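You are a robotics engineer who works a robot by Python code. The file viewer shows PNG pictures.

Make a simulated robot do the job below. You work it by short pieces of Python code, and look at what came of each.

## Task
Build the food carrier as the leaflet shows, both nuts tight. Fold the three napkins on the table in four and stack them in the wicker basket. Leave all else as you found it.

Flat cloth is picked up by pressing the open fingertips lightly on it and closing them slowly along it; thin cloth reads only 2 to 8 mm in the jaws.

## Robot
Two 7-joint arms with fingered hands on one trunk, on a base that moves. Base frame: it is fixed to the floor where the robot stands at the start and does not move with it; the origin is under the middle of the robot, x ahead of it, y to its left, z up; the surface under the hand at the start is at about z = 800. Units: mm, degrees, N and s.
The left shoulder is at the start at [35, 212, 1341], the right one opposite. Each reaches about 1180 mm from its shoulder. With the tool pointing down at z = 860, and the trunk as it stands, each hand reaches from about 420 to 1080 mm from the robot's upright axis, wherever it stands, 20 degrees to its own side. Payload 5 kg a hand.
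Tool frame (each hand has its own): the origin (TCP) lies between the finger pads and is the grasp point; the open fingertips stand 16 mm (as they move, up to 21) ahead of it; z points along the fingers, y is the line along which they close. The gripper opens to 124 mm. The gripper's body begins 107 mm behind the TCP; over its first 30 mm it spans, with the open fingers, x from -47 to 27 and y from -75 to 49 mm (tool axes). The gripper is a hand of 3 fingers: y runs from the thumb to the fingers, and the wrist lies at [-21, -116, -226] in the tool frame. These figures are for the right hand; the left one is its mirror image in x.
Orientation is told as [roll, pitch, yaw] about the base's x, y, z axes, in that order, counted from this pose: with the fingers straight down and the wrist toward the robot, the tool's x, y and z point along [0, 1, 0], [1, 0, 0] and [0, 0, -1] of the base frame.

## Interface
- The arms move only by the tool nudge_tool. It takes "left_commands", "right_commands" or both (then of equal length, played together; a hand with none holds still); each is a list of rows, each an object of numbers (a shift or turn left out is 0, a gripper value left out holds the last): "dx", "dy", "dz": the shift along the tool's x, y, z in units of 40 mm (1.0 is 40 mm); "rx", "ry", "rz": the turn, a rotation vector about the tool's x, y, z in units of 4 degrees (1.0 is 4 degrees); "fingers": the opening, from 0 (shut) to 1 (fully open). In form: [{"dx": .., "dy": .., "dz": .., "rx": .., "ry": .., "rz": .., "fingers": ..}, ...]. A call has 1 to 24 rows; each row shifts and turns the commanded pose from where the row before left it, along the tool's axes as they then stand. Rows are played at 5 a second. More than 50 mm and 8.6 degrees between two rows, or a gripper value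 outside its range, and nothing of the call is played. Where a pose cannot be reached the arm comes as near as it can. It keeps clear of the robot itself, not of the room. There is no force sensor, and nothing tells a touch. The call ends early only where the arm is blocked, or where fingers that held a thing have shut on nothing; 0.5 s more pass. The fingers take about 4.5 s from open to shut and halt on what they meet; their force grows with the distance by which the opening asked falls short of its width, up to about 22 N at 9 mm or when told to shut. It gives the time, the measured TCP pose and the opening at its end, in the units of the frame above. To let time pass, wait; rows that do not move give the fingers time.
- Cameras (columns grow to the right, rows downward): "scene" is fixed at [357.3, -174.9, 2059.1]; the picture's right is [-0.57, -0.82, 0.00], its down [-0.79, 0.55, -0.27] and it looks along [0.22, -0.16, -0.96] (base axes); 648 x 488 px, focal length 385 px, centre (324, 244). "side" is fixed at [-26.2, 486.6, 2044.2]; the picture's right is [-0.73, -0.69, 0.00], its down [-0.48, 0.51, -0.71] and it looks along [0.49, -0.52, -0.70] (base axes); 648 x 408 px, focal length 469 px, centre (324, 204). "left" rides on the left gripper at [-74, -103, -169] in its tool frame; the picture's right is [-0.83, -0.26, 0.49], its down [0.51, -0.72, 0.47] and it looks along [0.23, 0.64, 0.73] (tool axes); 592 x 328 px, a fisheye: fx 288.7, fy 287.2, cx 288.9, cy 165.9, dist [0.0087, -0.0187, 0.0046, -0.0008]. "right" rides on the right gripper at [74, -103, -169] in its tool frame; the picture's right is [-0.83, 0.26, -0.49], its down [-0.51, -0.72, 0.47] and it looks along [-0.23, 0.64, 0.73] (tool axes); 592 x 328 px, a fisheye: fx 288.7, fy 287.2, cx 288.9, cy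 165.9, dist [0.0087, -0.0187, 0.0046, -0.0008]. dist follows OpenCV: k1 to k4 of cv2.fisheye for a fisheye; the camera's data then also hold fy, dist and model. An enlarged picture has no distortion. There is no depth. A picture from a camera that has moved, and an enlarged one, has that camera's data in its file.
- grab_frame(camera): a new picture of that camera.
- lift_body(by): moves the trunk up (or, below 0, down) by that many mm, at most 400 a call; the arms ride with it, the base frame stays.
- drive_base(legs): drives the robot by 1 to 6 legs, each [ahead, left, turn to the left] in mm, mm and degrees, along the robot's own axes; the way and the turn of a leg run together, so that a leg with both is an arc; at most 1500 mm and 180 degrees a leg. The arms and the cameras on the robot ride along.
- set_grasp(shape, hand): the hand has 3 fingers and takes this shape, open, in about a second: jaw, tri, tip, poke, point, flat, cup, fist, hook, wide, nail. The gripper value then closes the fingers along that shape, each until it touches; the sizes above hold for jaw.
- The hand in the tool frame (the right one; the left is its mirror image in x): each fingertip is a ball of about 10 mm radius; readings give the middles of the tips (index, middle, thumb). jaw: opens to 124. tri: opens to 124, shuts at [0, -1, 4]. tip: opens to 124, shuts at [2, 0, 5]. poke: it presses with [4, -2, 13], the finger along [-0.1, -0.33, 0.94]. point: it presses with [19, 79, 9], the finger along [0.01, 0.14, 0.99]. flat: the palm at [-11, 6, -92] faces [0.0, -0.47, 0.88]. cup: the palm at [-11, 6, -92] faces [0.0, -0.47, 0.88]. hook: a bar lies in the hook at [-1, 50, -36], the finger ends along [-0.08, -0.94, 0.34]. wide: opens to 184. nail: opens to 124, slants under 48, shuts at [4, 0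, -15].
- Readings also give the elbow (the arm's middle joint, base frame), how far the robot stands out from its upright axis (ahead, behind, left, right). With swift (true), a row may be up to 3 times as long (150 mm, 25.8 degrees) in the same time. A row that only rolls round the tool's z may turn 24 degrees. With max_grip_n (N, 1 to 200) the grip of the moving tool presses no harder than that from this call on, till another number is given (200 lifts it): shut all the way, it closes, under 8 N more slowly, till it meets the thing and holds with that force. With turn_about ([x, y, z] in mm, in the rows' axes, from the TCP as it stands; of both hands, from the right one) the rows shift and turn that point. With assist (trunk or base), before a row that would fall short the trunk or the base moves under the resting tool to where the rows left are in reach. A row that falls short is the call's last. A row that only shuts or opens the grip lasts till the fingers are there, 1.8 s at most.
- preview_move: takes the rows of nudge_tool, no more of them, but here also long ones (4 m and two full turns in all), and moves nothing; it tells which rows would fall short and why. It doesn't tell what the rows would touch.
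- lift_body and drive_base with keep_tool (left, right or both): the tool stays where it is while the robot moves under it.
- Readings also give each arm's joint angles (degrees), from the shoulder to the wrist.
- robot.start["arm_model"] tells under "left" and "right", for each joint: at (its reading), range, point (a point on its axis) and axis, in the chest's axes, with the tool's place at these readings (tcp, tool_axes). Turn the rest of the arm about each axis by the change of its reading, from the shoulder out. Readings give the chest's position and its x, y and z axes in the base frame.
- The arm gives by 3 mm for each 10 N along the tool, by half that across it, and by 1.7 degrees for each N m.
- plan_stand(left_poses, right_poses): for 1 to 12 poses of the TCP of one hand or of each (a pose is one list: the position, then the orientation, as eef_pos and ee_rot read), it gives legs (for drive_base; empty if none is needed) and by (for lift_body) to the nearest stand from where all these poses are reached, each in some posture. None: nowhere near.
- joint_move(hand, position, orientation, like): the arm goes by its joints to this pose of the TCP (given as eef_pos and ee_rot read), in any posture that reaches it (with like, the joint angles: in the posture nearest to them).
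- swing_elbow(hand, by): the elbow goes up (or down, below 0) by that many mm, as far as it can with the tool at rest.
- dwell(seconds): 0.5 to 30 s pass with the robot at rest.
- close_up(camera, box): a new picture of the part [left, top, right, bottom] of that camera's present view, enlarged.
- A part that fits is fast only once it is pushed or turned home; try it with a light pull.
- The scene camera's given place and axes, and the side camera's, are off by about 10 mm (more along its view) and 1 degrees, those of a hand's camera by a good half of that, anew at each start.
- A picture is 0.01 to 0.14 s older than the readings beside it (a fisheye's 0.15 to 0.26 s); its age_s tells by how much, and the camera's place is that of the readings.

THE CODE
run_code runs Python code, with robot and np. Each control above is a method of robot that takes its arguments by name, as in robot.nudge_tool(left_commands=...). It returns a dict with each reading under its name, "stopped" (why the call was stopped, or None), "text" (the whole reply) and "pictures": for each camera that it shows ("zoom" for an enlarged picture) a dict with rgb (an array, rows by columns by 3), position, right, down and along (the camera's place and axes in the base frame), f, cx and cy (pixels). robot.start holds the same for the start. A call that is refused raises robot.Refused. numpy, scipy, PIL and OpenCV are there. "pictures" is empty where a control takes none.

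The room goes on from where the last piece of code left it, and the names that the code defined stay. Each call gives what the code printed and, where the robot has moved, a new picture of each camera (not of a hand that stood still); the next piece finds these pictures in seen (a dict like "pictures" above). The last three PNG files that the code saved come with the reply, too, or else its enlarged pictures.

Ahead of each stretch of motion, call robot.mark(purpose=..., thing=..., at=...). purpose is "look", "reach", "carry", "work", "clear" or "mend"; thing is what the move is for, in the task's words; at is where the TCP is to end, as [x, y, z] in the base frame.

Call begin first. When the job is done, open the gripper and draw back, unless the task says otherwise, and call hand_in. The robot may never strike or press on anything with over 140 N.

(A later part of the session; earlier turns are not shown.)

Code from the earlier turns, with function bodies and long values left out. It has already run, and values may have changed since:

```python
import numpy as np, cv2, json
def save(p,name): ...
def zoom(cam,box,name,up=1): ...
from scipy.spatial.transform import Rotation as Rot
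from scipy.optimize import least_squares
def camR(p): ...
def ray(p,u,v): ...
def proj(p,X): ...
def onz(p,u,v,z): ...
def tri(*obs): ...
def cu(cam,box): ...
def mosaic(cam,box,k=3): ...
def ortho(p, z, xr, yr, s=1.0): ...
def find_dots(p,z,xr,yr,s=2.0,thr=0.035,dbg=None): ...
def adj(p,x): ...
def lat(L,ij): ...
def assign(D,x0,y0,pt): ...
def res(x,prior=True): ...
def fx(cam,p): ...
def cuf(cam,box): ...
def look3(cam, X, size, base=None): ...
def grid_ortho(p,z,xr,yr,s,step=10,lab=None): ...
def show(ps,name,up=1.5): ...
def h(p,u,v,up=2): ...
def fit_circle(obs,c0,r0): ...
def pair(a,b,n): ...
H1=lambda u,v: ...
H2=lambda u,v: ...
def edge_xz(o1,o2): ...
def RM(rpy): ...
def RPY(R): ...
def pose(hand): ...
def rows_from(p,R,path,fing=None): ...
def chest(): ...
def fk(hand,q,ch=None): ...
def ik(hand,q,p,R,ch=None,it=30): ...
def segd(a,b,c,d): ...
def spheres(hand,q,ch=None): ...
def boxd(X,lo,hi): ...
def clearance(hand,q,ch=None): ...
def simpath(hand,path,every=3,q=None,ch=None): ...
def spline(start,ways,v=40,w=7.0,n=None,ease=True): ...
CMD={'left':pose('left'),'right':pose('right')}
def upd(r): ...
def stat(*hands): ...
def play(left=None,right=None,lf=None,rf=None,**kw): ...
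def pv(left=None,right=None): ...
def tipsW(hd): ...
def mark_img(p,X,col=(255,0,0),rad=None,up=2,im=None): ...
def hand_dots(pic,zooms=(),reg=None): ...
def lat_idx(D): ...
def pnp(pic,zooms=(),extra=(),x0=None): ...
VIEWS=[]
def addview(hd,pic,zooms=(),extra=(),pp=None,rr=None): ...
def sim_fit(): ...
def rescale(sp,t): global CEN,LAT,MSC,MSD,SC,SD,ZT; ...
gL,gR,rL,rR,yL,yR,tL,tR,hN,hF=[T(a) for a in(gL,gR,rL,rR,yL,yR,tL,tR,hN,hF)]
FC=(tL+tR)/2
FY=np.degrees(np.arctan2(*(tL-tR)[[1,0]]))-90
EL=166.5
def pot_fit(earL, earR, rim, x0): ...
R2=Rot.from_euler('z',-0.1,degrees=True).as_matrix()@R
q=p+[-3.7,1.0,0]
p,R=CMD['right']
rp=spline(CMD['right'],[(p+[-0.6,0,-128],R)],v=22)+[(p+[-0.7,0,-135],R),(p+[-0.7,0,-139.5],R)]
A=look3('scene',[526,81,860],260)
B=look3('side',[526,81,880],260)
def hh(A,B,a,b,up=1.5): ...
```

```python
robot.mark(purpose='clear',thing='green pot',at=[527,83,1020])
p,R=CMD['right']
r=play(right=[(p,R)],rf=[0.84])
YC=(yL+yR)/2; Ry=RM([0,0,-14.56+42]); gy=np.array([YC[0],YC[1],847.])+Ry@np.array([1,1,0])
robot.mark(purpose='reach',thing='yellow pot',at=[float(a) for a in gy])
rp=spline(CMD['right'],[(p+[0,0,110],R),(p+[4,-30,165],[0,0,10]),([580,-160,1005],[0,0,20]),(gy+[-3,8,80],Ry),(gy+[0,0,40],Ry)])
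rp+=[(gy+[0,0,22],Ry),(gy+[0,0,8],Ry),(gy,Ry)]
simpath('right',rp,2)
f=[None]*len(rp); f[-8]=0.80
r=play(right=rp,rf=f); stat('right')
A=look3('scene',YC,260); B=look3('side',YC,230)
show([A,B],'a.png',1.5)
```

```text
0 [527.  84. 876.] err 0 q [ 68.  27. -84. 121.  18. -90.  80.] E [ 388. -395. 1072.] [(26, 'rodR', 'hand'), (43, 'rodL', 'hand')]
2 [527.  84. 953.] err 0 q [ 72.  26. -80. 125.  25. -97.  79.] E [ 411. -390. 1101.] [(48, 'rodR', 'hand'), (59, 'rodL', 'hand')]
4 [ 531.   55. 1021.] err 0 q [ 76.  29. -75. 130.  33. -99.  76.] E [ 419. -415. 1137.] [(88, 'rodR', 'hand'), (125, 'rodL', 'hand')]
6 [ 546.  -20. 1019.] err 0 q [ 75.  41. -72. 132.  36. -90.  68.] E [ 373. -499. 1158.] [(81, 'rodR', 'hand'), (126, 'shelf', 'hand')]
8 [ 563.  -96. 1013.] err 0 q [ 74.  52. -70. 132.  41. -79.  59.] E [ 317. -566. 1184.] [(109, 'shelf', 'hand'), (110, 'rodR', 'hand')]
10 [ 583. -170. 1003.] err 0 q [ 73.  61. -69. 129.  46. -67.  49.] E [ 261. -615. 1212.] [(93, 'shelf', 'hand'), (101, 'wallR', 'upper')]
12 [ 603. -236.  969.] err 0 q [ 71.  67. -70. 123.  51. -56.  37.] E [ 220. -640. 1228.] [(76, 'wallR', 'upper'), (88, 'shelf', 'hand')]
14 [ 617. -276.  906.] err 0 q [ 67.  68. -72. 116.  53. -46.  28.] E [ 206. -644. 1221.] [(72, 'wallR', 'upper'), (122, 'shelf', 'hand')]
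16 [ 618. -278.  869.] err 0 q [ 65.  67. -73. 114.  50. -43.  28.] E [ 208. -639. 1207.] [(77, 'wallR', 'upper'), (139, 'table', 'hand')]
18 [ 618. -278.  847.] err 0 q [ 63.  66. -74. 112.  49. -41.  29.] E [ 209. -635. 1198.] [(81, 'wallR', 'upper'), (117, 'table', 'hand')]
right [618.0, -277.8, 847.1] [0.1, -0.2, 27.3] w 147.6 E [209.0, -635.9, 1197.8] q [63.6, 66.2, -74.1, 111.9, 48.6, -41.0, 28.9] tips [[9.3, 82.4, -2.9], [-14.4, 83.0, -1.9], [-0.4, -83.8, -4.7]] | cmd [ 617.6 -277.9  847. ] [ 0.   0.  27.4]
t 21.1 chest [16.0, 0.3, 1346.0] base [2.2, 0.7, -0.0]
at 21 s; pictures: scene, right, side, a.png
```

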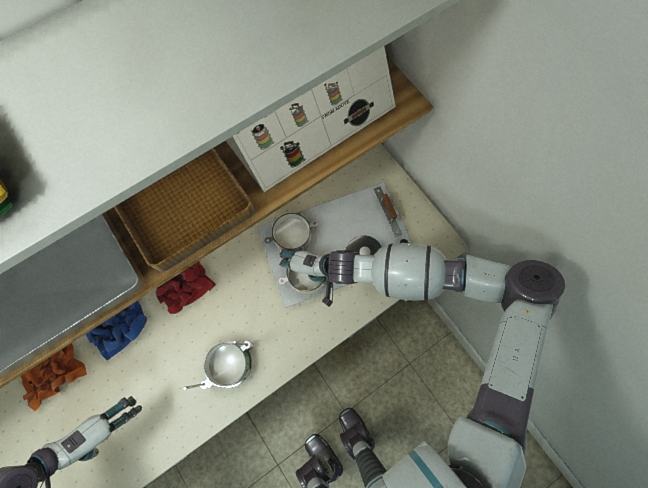

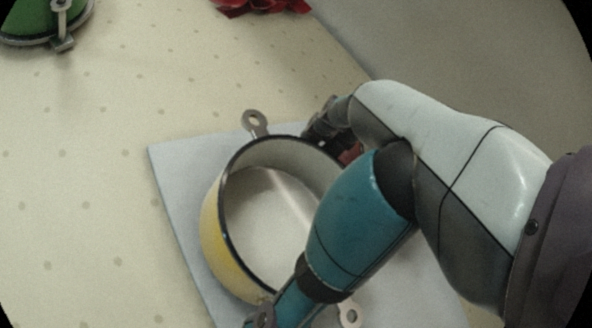

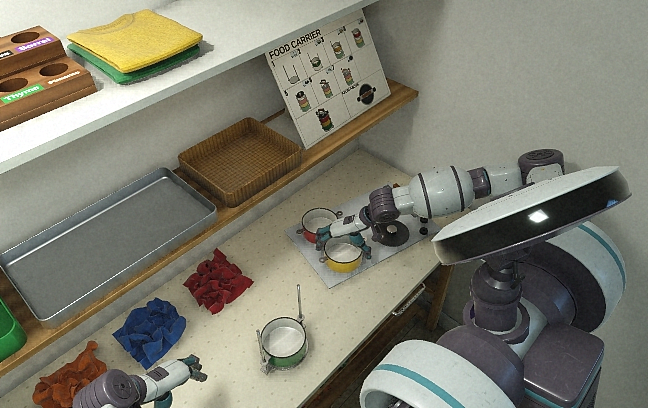

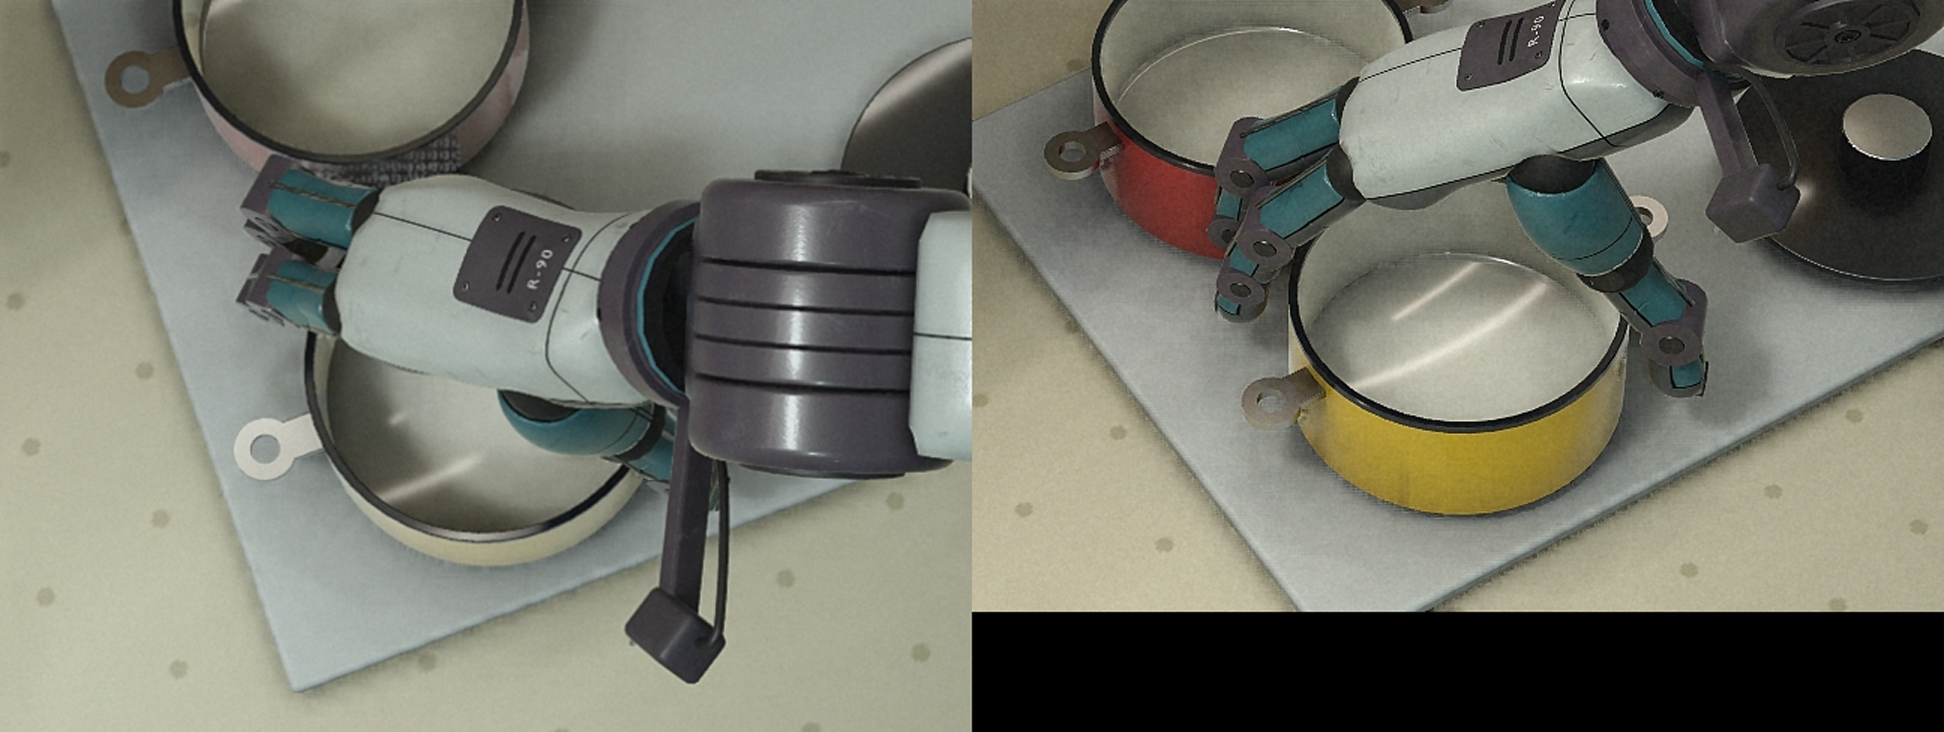

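```python
addview('right',seen['right']); print(VIEWS[-1]['Rt'].T@(VIEWS[-1]['pos']-VIEWS[-1]['told']),VIEWS[-1]['sg'])
p,R=CMD['right']
r=play(right=[(p,R)],rf=[0.55]); stat('right')
A=look3('scene',YC,260); B=look3('side',YC,230)
show([mark_img(A,np.vstack([yL,yR]),rad=5,up=1.5),mark_img(B,np.vstack([yL,yR]),rad=5,up=1.5)],'a.png',1)
F1=look3('scene',FC,230); F2=look3('side',FC,200)
show([mark_img(F1,np.vstack([tL,tR]),rad=6,up=1.5),mark_img(F2,np.vstack([tL,tR]),rad=6,up=1.5)],'b.png',1)
```

```text
[-1.47 -2.99 -2.98] [0.36 0.37 0.51 0.1  0.07 0.04]
right [617.5, -277.2, 849.6] [0.1, 0.0, 27.3] w 124.8 E [210.0, -634.9, 1198.8] q [63.8, 66.2, -74.0, 112.1, 48.9, -41.4, 28.9] tips [[8.9, 78.5, 0.1], [-14.8, 68.2, 5.4], [-0.9, -79.0, -0.4]] | cmd [ 617.6 -277.9  847. ] [ 0.   0.  27.4]
t 22.4 chest [15.0, 0.6, 1346.2] base [2.2, 0.7, -0.0]
at 22 s; pictures: scene, right, side, a.png, b.png
```

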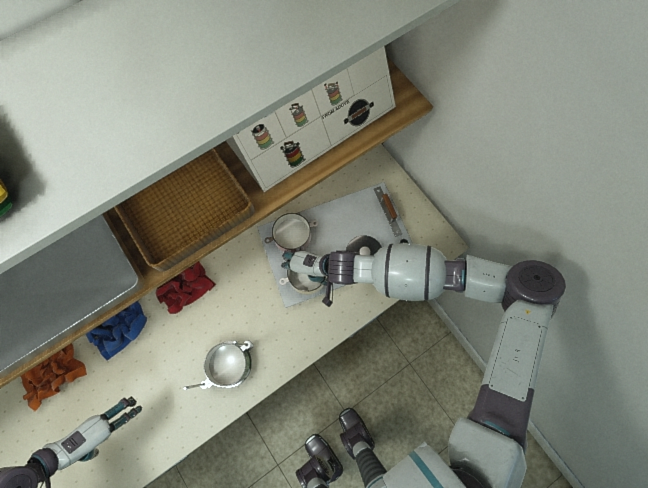

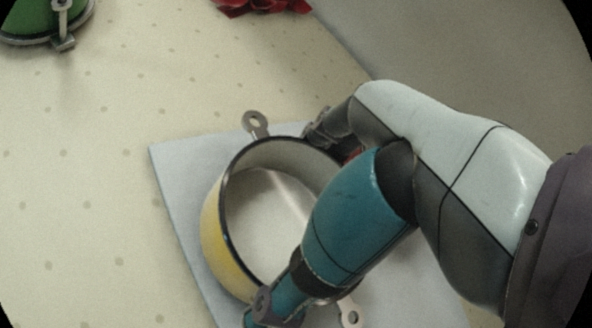

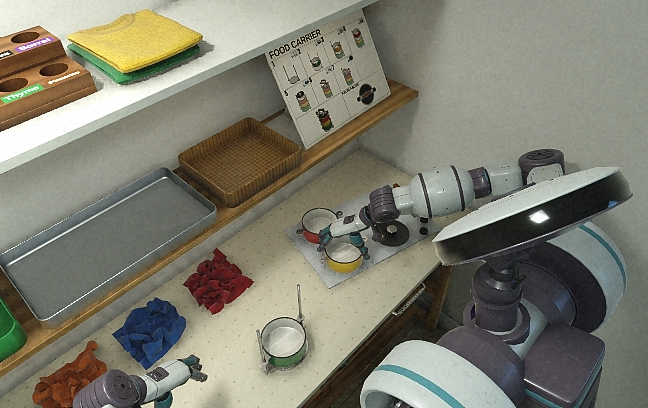

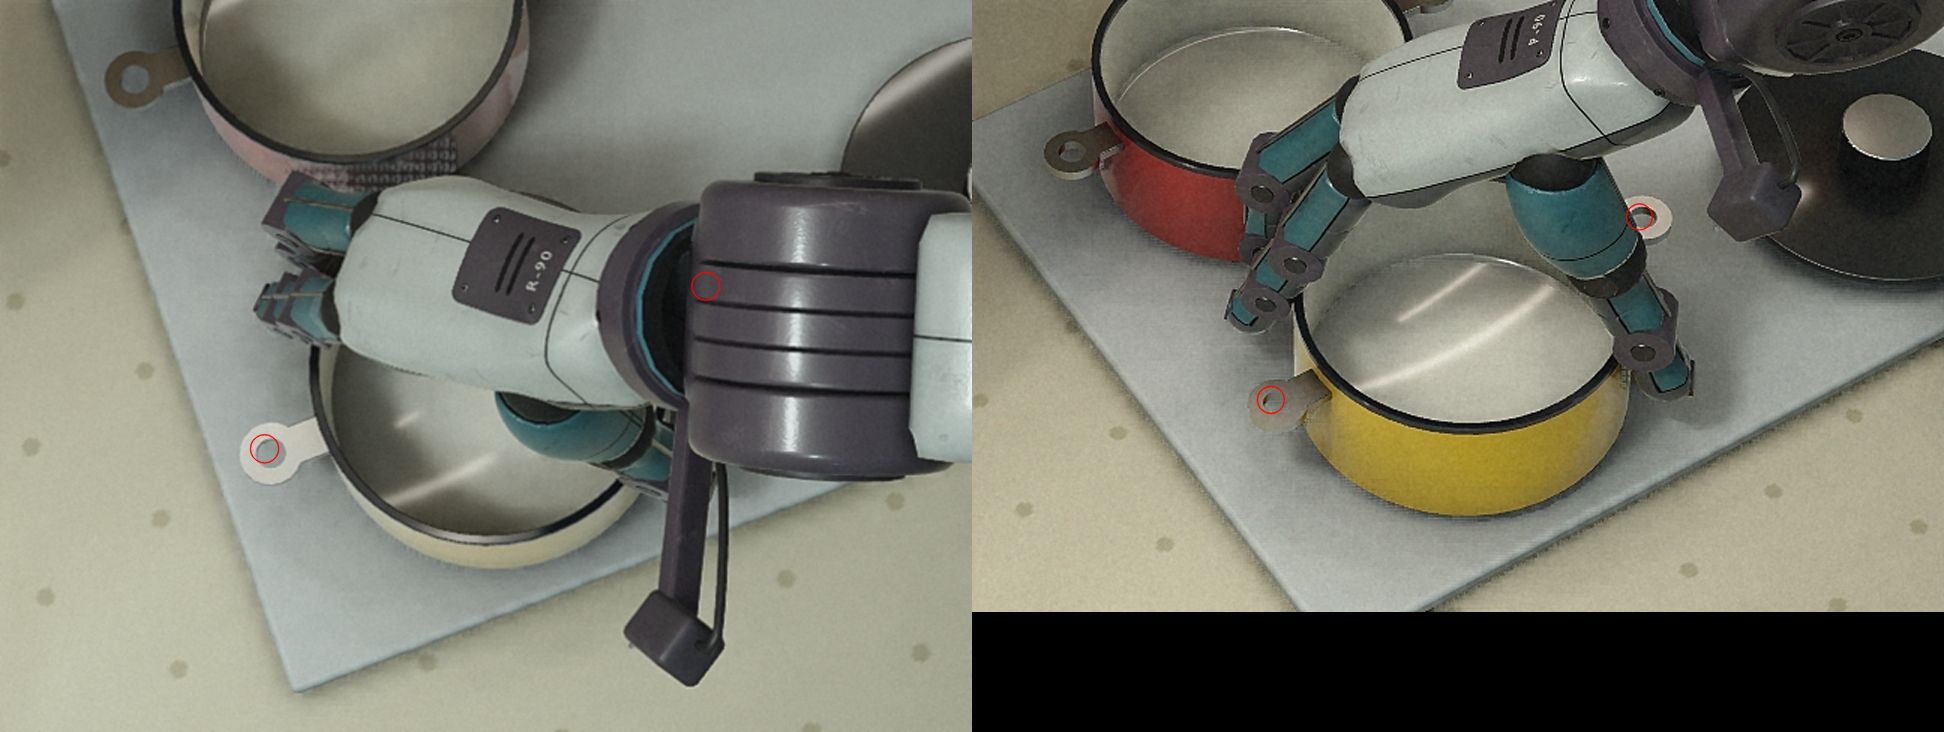

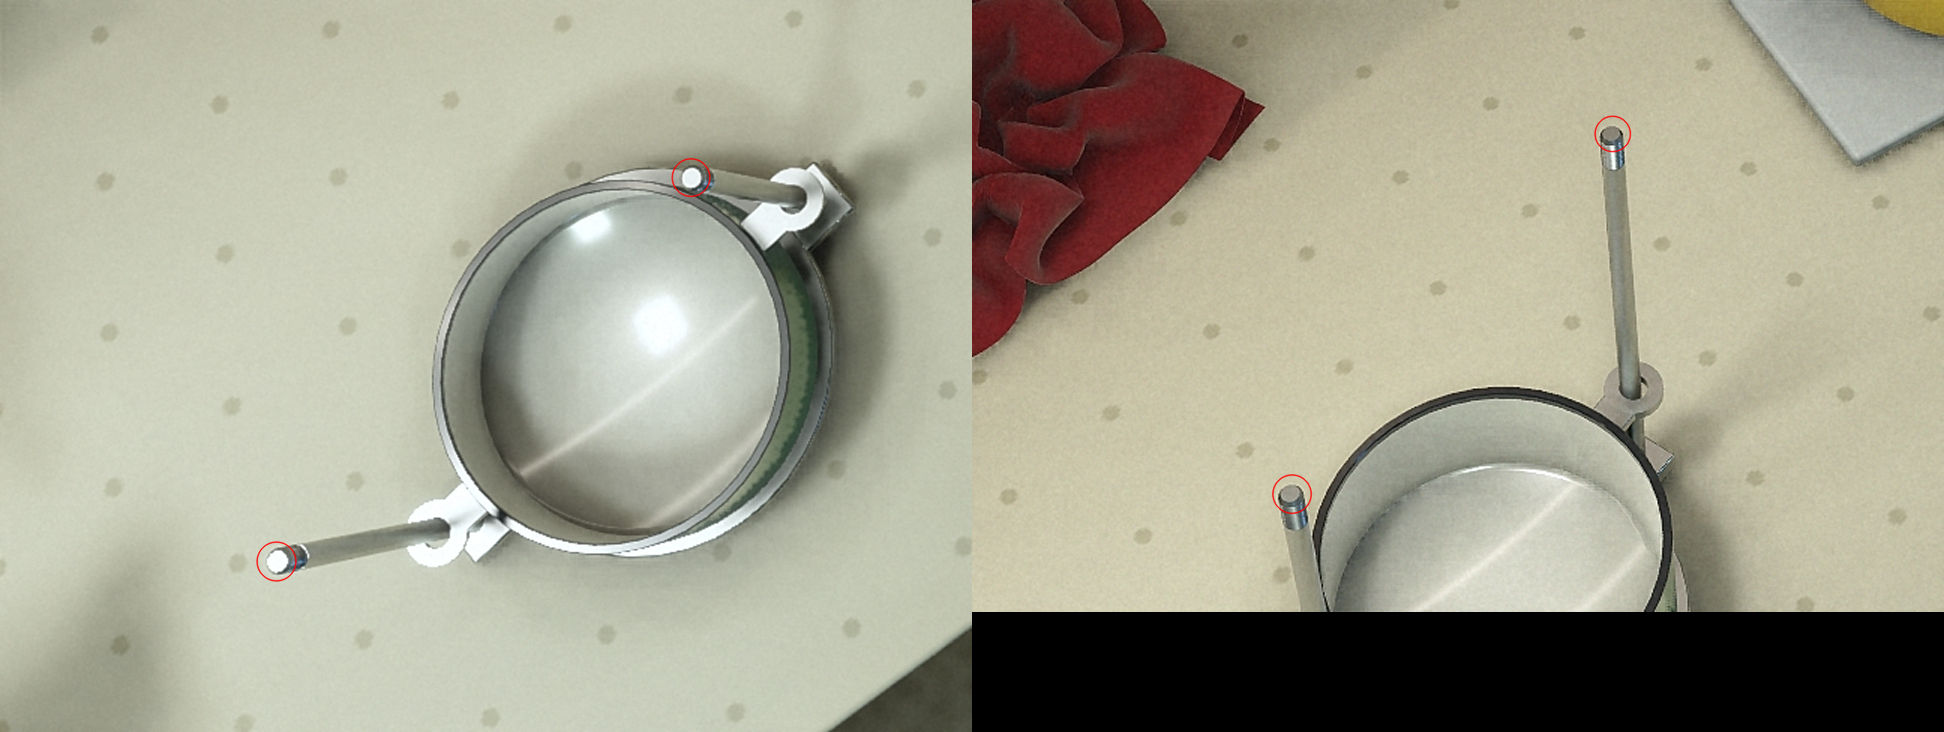

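```python
Ry2=RM([0,0,FY+42]); tgt=FC+[0,0,16]-Ry2@np.array([-2.3,-2.7,-2.4])
robot.mark(purpose='carry',thing='yellow pot onto the rods',at=[float(tgt[0]),float(tgt[1]),912])
p,R=CMD['right']
rp=[(p+[0,0,8],R)]+spline((p+[0,0,8],R),[(p+[-3,2,60],R),([585,-200,1030],[0,0,33]),([548,-60,1080],[0,0,43]),([tgt[0],tgt[1]-25,1078],Ry2),([tgt[0],tgt[1],1058],Ry2),(tgt,Ry2)])
simpath('right',rp,3)
if pv(right=rp):
    r=play(right=rp); stat('right')
    A=look3('scene',FC,230); B=look3('side',FC,200)
    show([A],'a.png',2); show([B],'b.png',2)
```

```text
0 [ 618. -278.  855.] err 0 q [ 64.  66. -74. 112.  49. -42.  28.] E [ 209. -636. 1202.] [(80, 'wallR', 'upper'), (125, 'table', 'hand')]
3 [ 608. -264.  950.] err 0 q [ 70.  69. -71. 119.  57. -49.  27.] E [ 205. -647. 1236.] [(69, 'wallR', 'upper'), (95, 'shelf', 'hand')]
6 [ 582. -191. 1036.] err 0 q [ 77.  66. -69. 127.  61. -60.  29.] E [ 240. -634. 1245.] [(82, 'wallR', 'upper'), (87, 'shelf', 'hand')]
9 [ 554.  -87. 1078.] err 0 q [ 82.  55. -69. 131.  61. -68.  33.] E [ 316. -584. 1233.] [(115, 'shelf', 'hand'), (132, 'basket', 'hand')]
12 [ 529.   27. 1079.] err 0 q [ 84.  41. -72. 130.  58. -73.  37.] E [ 394. -500. 1211.] [(140, 'rodR', 'hand'), (141, 'shelf', 'hand')]
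15 [ 526.   84. 1027.] err 0 q [ 81.  34. -76. 126.  51. -72.  38.] E [ 415. -452. 1176.] [(106, 'rodL', 'hand'), (107, 'rodR', 'hand')]
every row is in reach
right fingertips at the last pose, as now bent (base frame): [[569.0, 150.0, 1026.0], [582.0, 128.0, 1022.0], [477.0, 23.0, 1027.0]]
right [526.3, 84.2, 1028.0] [0.2, -0.2, 50.4] w 119.0 E [416.1, -451.9, 1175.0] q [80.6, 34.2, -75.8, 125.9, 50.8, -71.6, 38.5] tips [[9.0, 71.1, 3.5], [-16.5, 70.2, 4.6], [-0.9, -70.9, 1.8]] | cmd [ 525.9   84.3 1026.7] [ 0.   0.  50.5]
t 26.1 chest [15.2, -0.6, 1346.3] base [2.2, 0.6, -0.0]
at 26 s; pictures: scene, right, side, a.png, b.png
```

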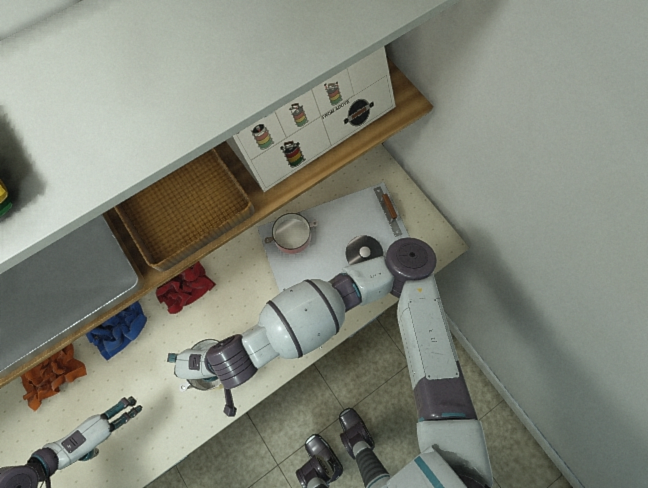

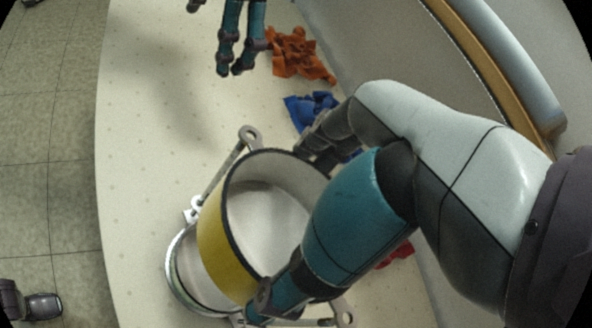

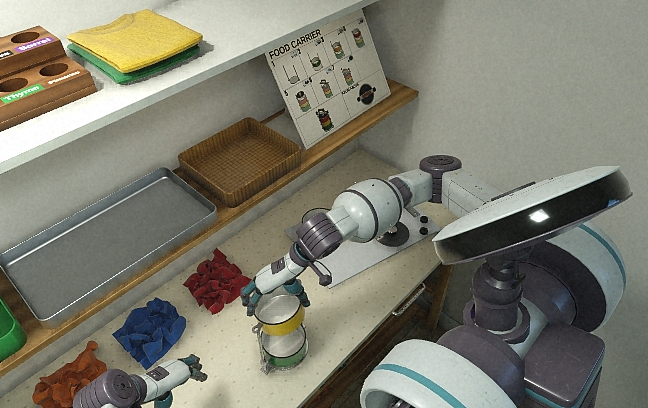

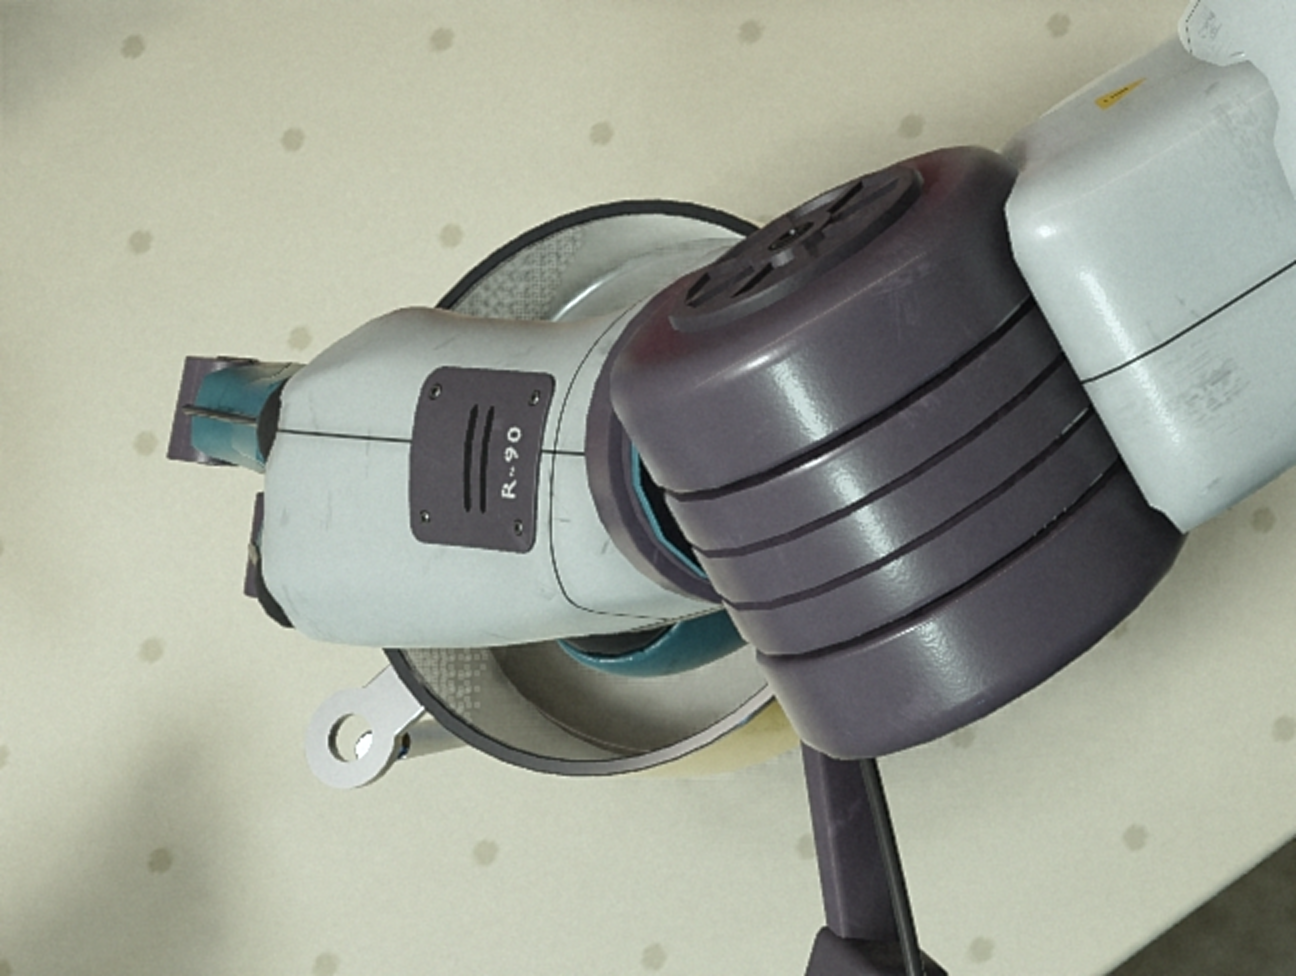

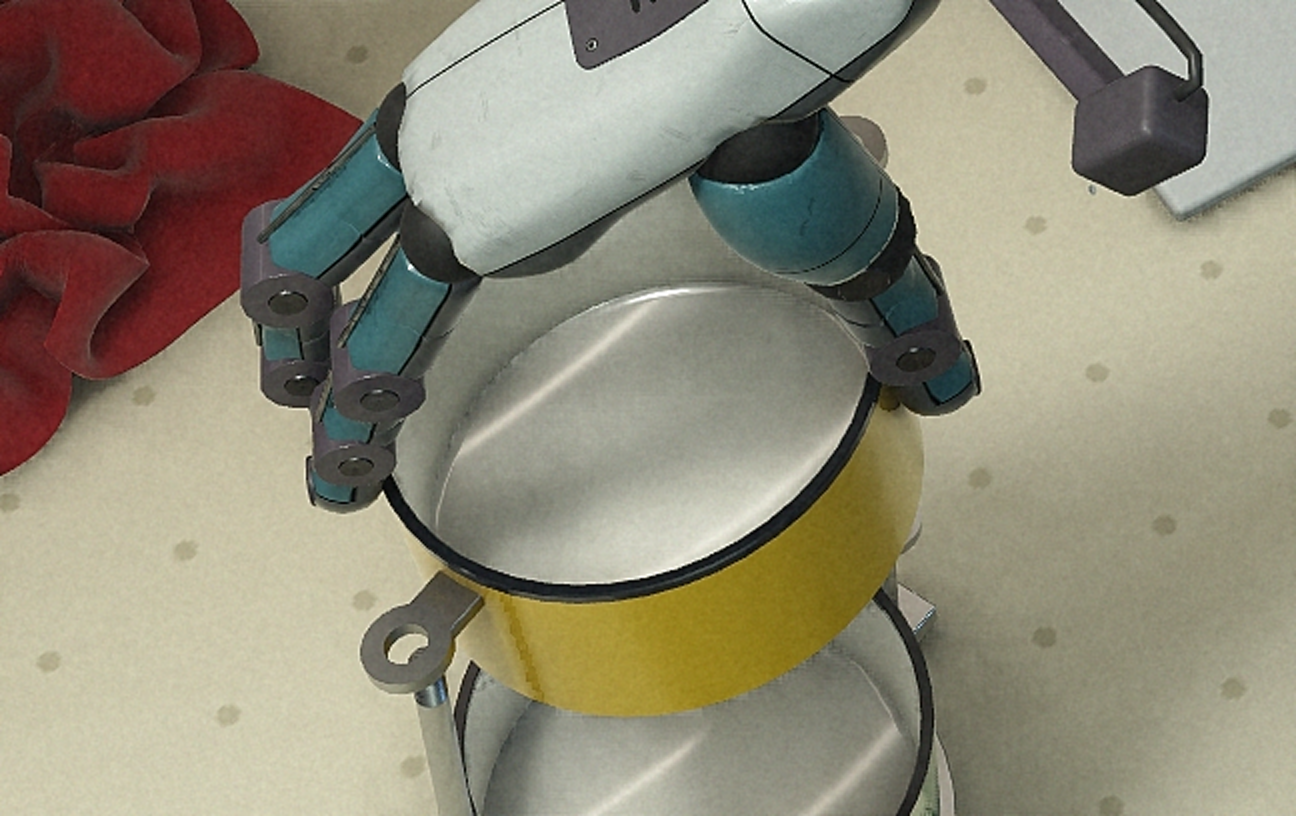

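```python
C=cu('right',[170,100,400,328]); show([C],'a.png',2)
x,sg,n=addview('right',seen['right']); print(x,sg,n); XH=x
print(tri(h(A,352,737),h(B,406,646)),tL)
```

```text
[-0.97 -1.07  4.08 -1.41  0.46  0.57] [0.93 0.81 0.99 0.12 0.12 0.05] 35
(array([ 518.17,  164.78, 1015.28]), [0.5, 0.5]) [ 513.73  163.25 1013.33]
at 26 s; pictures: a.png
```

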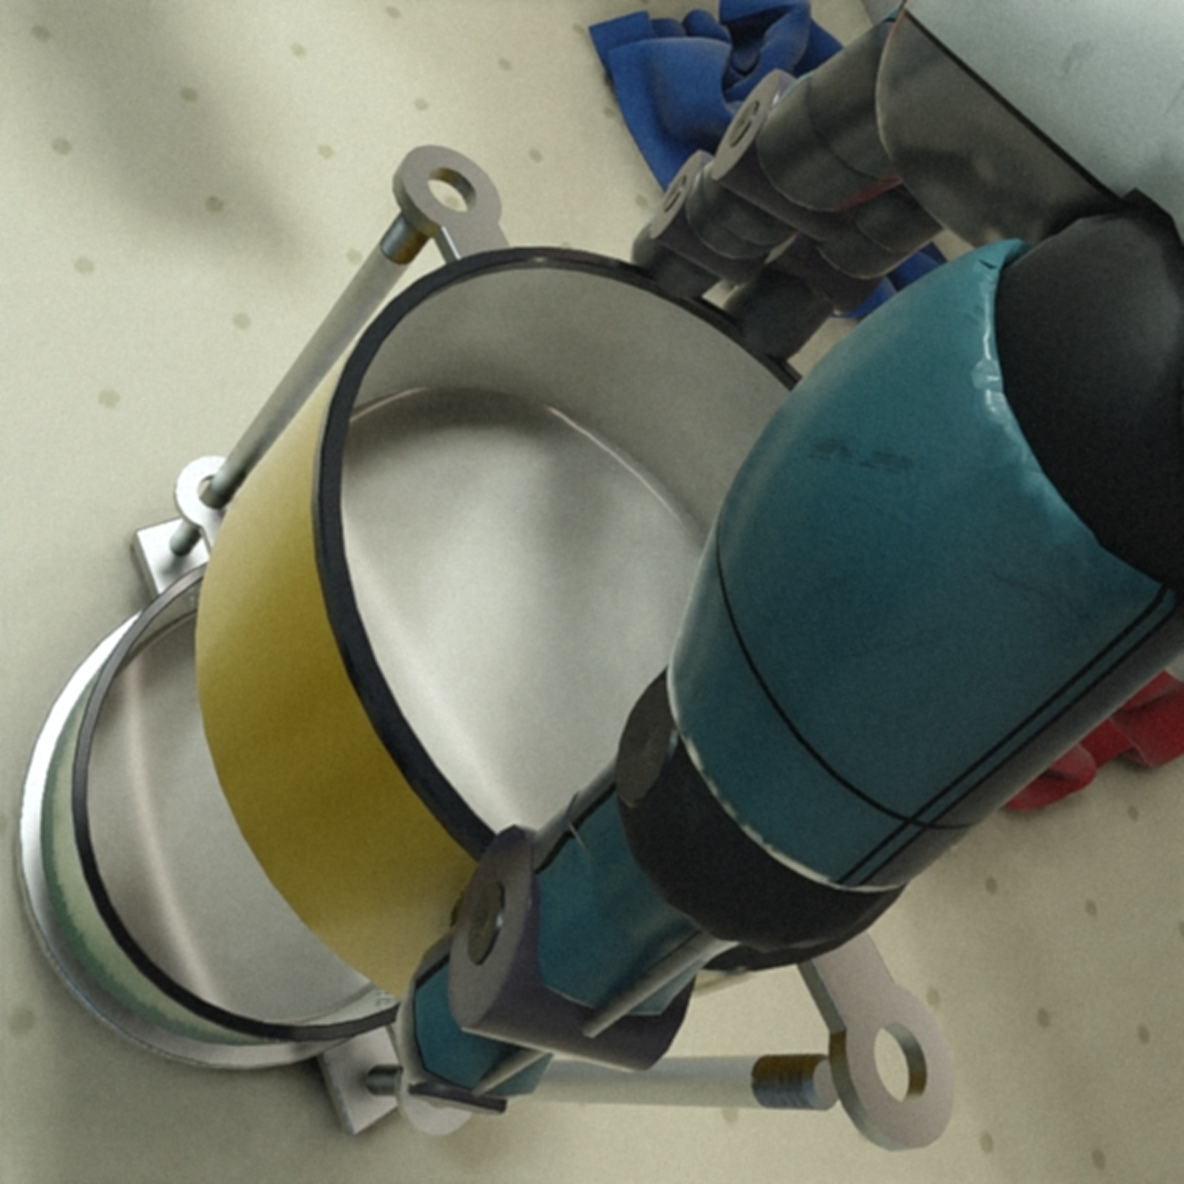

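```python
x,sg,n,m=pnp(seen['right'],(C,),[(h(C,828,1082),tR)]); print(x,sg,n,m)
Ch=adj(C,x)
print(proj(Ch,np.vstack([tL,tR,tL-[0,0,18],tR-[0,0,18]]))*2)
def pot_fit(earL,earR,rim,x0,ts=15):
    def frame(x): return Rot.from_euler('xyz',[x[4],x[5],x[3]],degrees=True).as_matrix()
    def f(x):
        Rm=frame(x); r=[]
        for obs,sg in((earL,1),(earR,-1)):
            X=x[:3]+Rm@[0,sg*EL/2,0]
            for p,u,v in obs:
                o,d=ray(p,u,v); w=X-o; r+=list((w-d*(w@d))/0.3)
        for p,u,v in rim:
            o,d=ray(p,u,v); o=Rm.T@(o-x[:3]); d=Rm.T@d
            X=o+d*(x[6]-o[2])/d[2]; r.append((np.hypot(X[0],X[1])-x[7])/0.5)
        r+=[x[4]/ts,x[5]/ts,(x[6]-6.3)/0.7,(x[7]-61.5)/1]
        return r
    s=least_squares(f,np.r_[x0,0,0,6,61]); x=s.x; Rm=frame(x)
    print('fit',x,'res',np.abs(s.fun).max().round(1),'sg',np.sqrt(np.diag(np.linalg.inv(s.jac.T@s.jac)))[:6])
    L=x[:3]+Rm@[0,EL/2,0]; Rr=x[:3]-Rm@[0,EL/2,0]
    print('ear-rod L',L-tL,'R',Rr-tR); return x,Rm
x,Rm=pot_fit([h(A,352,737),h(B,406,646),h(Ch,452,190)],[h(Ch,900,1062)],
 [h(A,645,206),h(A,490,262),h(A,600,768),h(A,440,712),h(A,730,724),h(B,580,593),h(B,410,520),h(B,800,500),h(B,865,400),h(Ch,540,258),h(Ch,327,500),h(Ch,400,760),h(Ch,720,315),h(Ch,365,350)],[526,81,1027,8.4])
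p,R=pose('right'); print('in tool',R.T@(x[:3]-p),R.T@Rm[:,2])
```

```text
[-1.48 -0.56  3.67 -1.41  0.41  0.59] [0.45 0.45 0.39 0.05 0.06 0.04] 48 0.7200220756621434
[[ 428.12  204.63]
 [ 827.67 1080.05]
 [ 394.78  250.53]
 [ 762.95 1080.03]]
fit [ 528.89   82.57 1023.07    6.98   -4.82    6.83    6.99   62.01] res 3.0 sg [0.23 0.15 0.37 0.24 0.3  0.44]
ear-rod L [4.26 1.56 2.79] R [ 1.54  2.08 17.08]
in tool [-3.05  0.38  4.92] [-0.02  0.15 -0.99]
at 26 s; pictures: none, as the robot has not moved
```

```python
def move_obj(hand,xo,Ro,xt,Rt):
    """commanded pose that takes an object pose (xo,Ro) to (xt,Rt)"""
    p,R=CMD[hand]; D=Rt@Ro.T; return xt+D@(p-xo),D@R
RF=Rot.from_euler('z',FY,degrees=True).as_matrix()
q,Q=move_obj('right',x[:3],Rm,FC+[0,0,10.5],RF); print(q,RPY(Q))
rp=spline(CMD['right'],[(q,Q)],n=4)
r=play(right=rp); stat('right')
A=look3('scene',FC,230); B=look3('side',FC,200); C=cu('right',[170,100,400,328])
show([A,B],'a.png',1.5); show([C],'b.png',2)
```

```text
[ 522.62   82.06 1027.11] [-1.18 -8.27 51.73]
right [523.0, 81.4, 1027.3] [-1.2, -8.4, 51.8] w 117.0 E [390.1, -478.1, 1157.9] q [76.8, 37.9, -75.2, 130.1, 42.3, -65.2, 38.7] tips [[8.2, 70.0, 3.7], [-16.0, 70.9, 6.1], [-2.3, -70.6, 2.2]] | cmd [ 522.6   82.1 1027.1] [-1.2 -8.3 51.7]
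t 27.3 chest [16.0, 0.3, 1346.3] base [2.2, 0.7, -0.0]
at 27 s; pictures: scene, right, side, a.png, b.png
```

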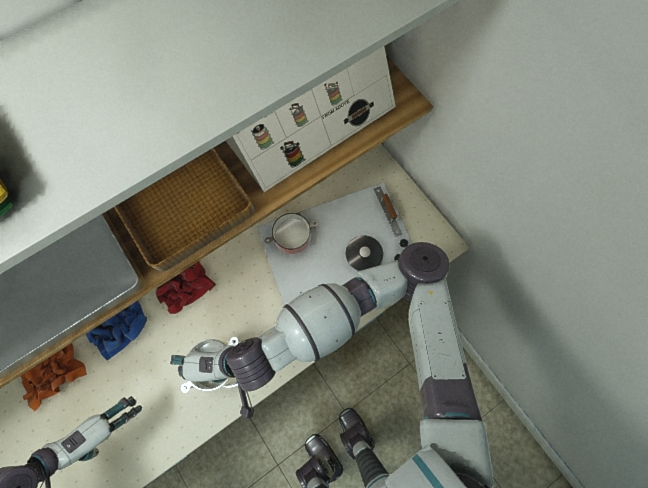

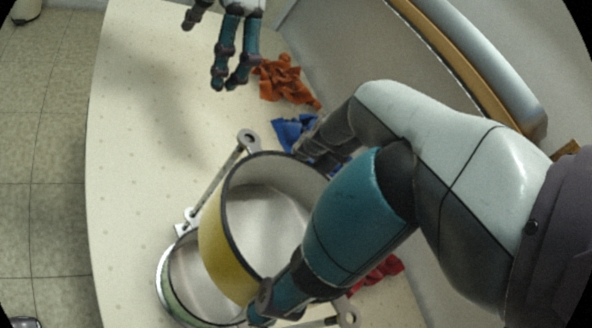

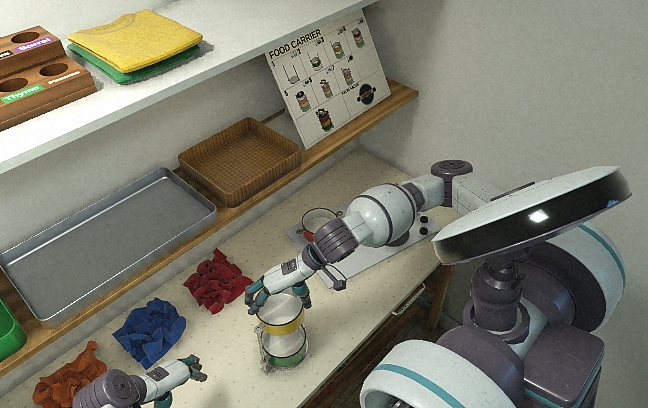

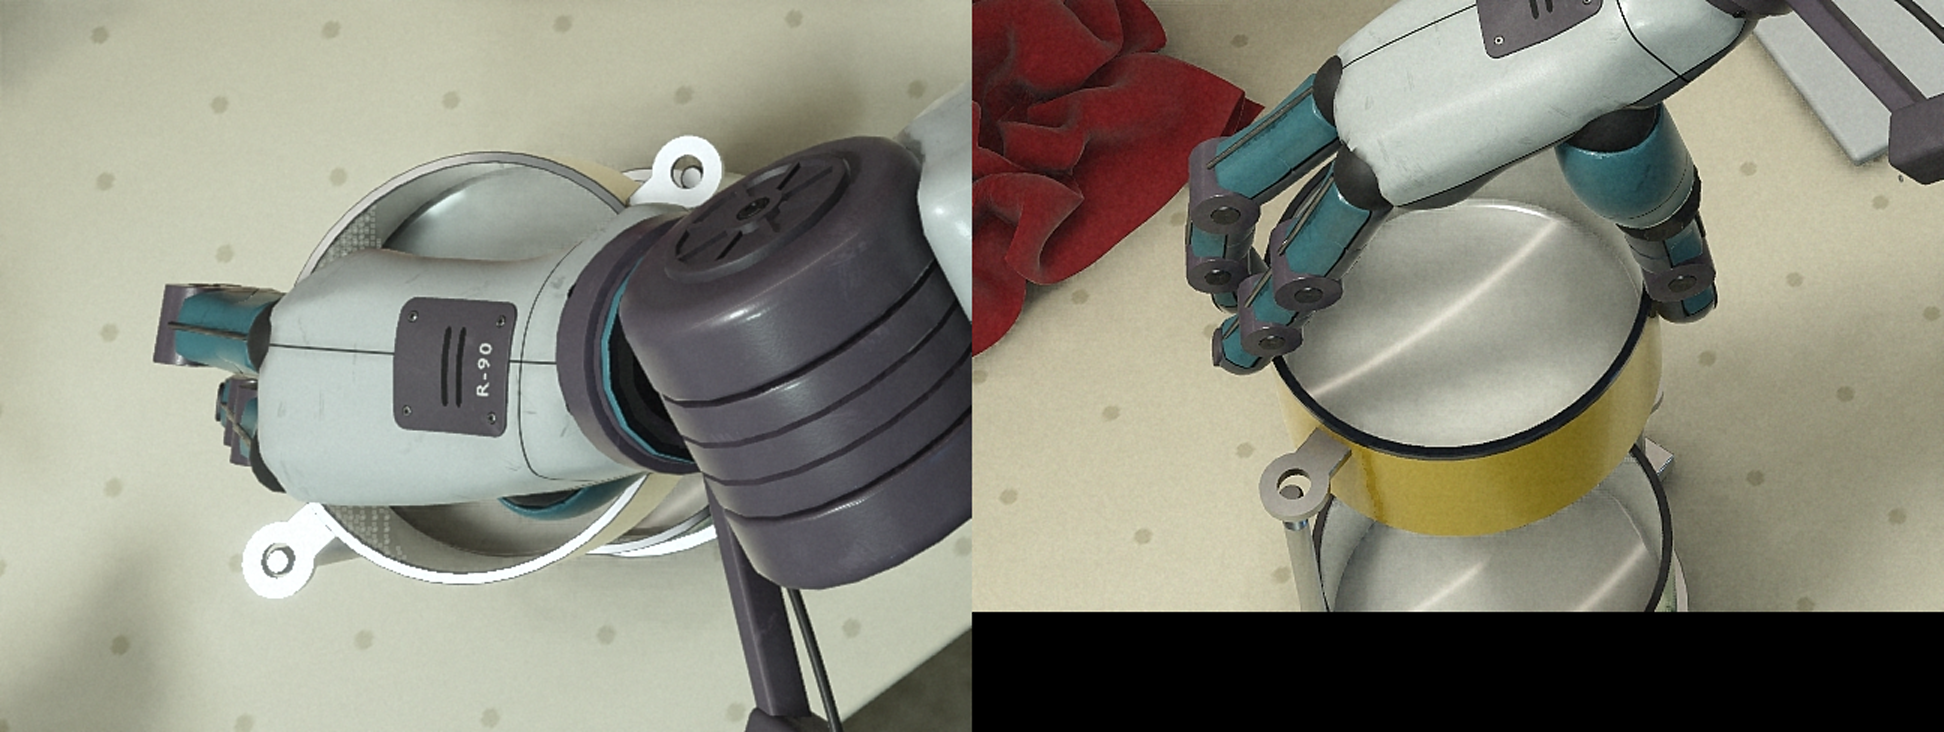

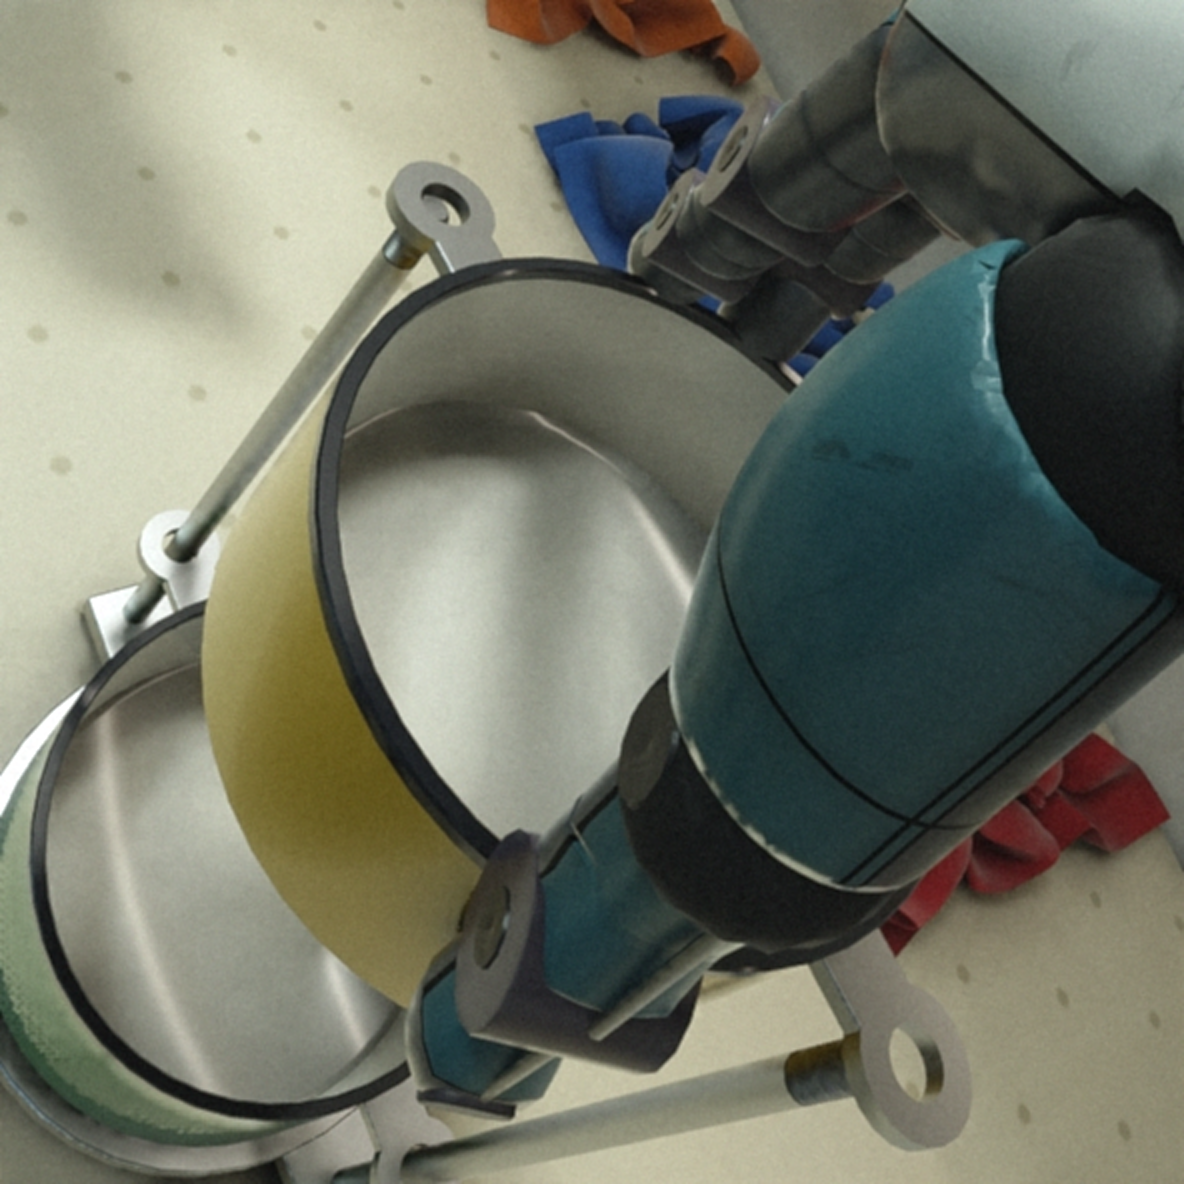

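```python
x,sg,n,m=pnp(seen['right'],(C,),[(h(C,433,209),tL)]); Ch=adj(C,x)
a=lambda u,v:h(A,u,v,1.5); b=lambda u,v:h(B,u-972,v,1.5)
x,Rm=pot_fit([a(277,560),b(1295,484),h(Ch,446,206)],[a(688,172),h(Ch,917,1063)],
 [a(490,157),a(345,222),a(460,578),a(590,530),b(1450,452),b(1300,400),b(1630,350),h(Ch,540,268),h(Ch,326,520),h(Ch,400,770),h(Ch,720,325)],[526,81,1027,8.4])
p,R=pose('right'); print('in tool',R.T@(x[:3]-p),R.T@Rm[:,2])
```

```text
fit [ 526.23   78.96 1019.85    8.6    -2.09    0.06    6.37   62.42] res 3.1 sg [0.17 0.13 0.31 0.14 0.22 0.48]
ear-rod L [ 0.06 -2.04  3.49] R [ 0.42 -1.55  9.93]
in tool [-3.89 -1.01  7.47] [ 0.01  0.17 -0.99]
at 27 s; pictures: none, as the robot has not moved
```

```python
q,Q=move_obj('right',x[:3],Rm,np.array([526.0,80.4,x[2]-2]),Rot.from_euler('xyz',[-0.5,0,8.5],degrees=True).as_matrix())
rp=[(q,Q),(q+[0,0,-5],Q),(q+[0,0,-12],Q),(q+[0,0,-22],Q)]
r=play(right=rp); stat('right')
A=look3('scene',FC,230); B=look3('side',FC,200); C=cu('right',[170,100,400,328])
show([A,B],'a.png',1.5); show([C],'b.png',1.5)
```

```text
right [522.7, 83.0, 1002.9] [-0.2, -9.4, 51.6] w 117.0 E [378.1, -481.1, 1142.1] q [73.9, 38.4, -75.7, 129.1, 39.8, -62.1, 38.4] tips [[8.2, 70.0, 3.7], [-15.8, 69.7, 5.7], [-2.3, -70.6, 2.2]] | cmd [ 522.4   83.3 1003.2] [-0.1 -9.4 51.5]
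t 28.6 chest [15.9, -0.0, 1346.3] base [2.2, 0.7, -0.0]
at 29 s; pictures: scene, right, side, a.png, b.png
```

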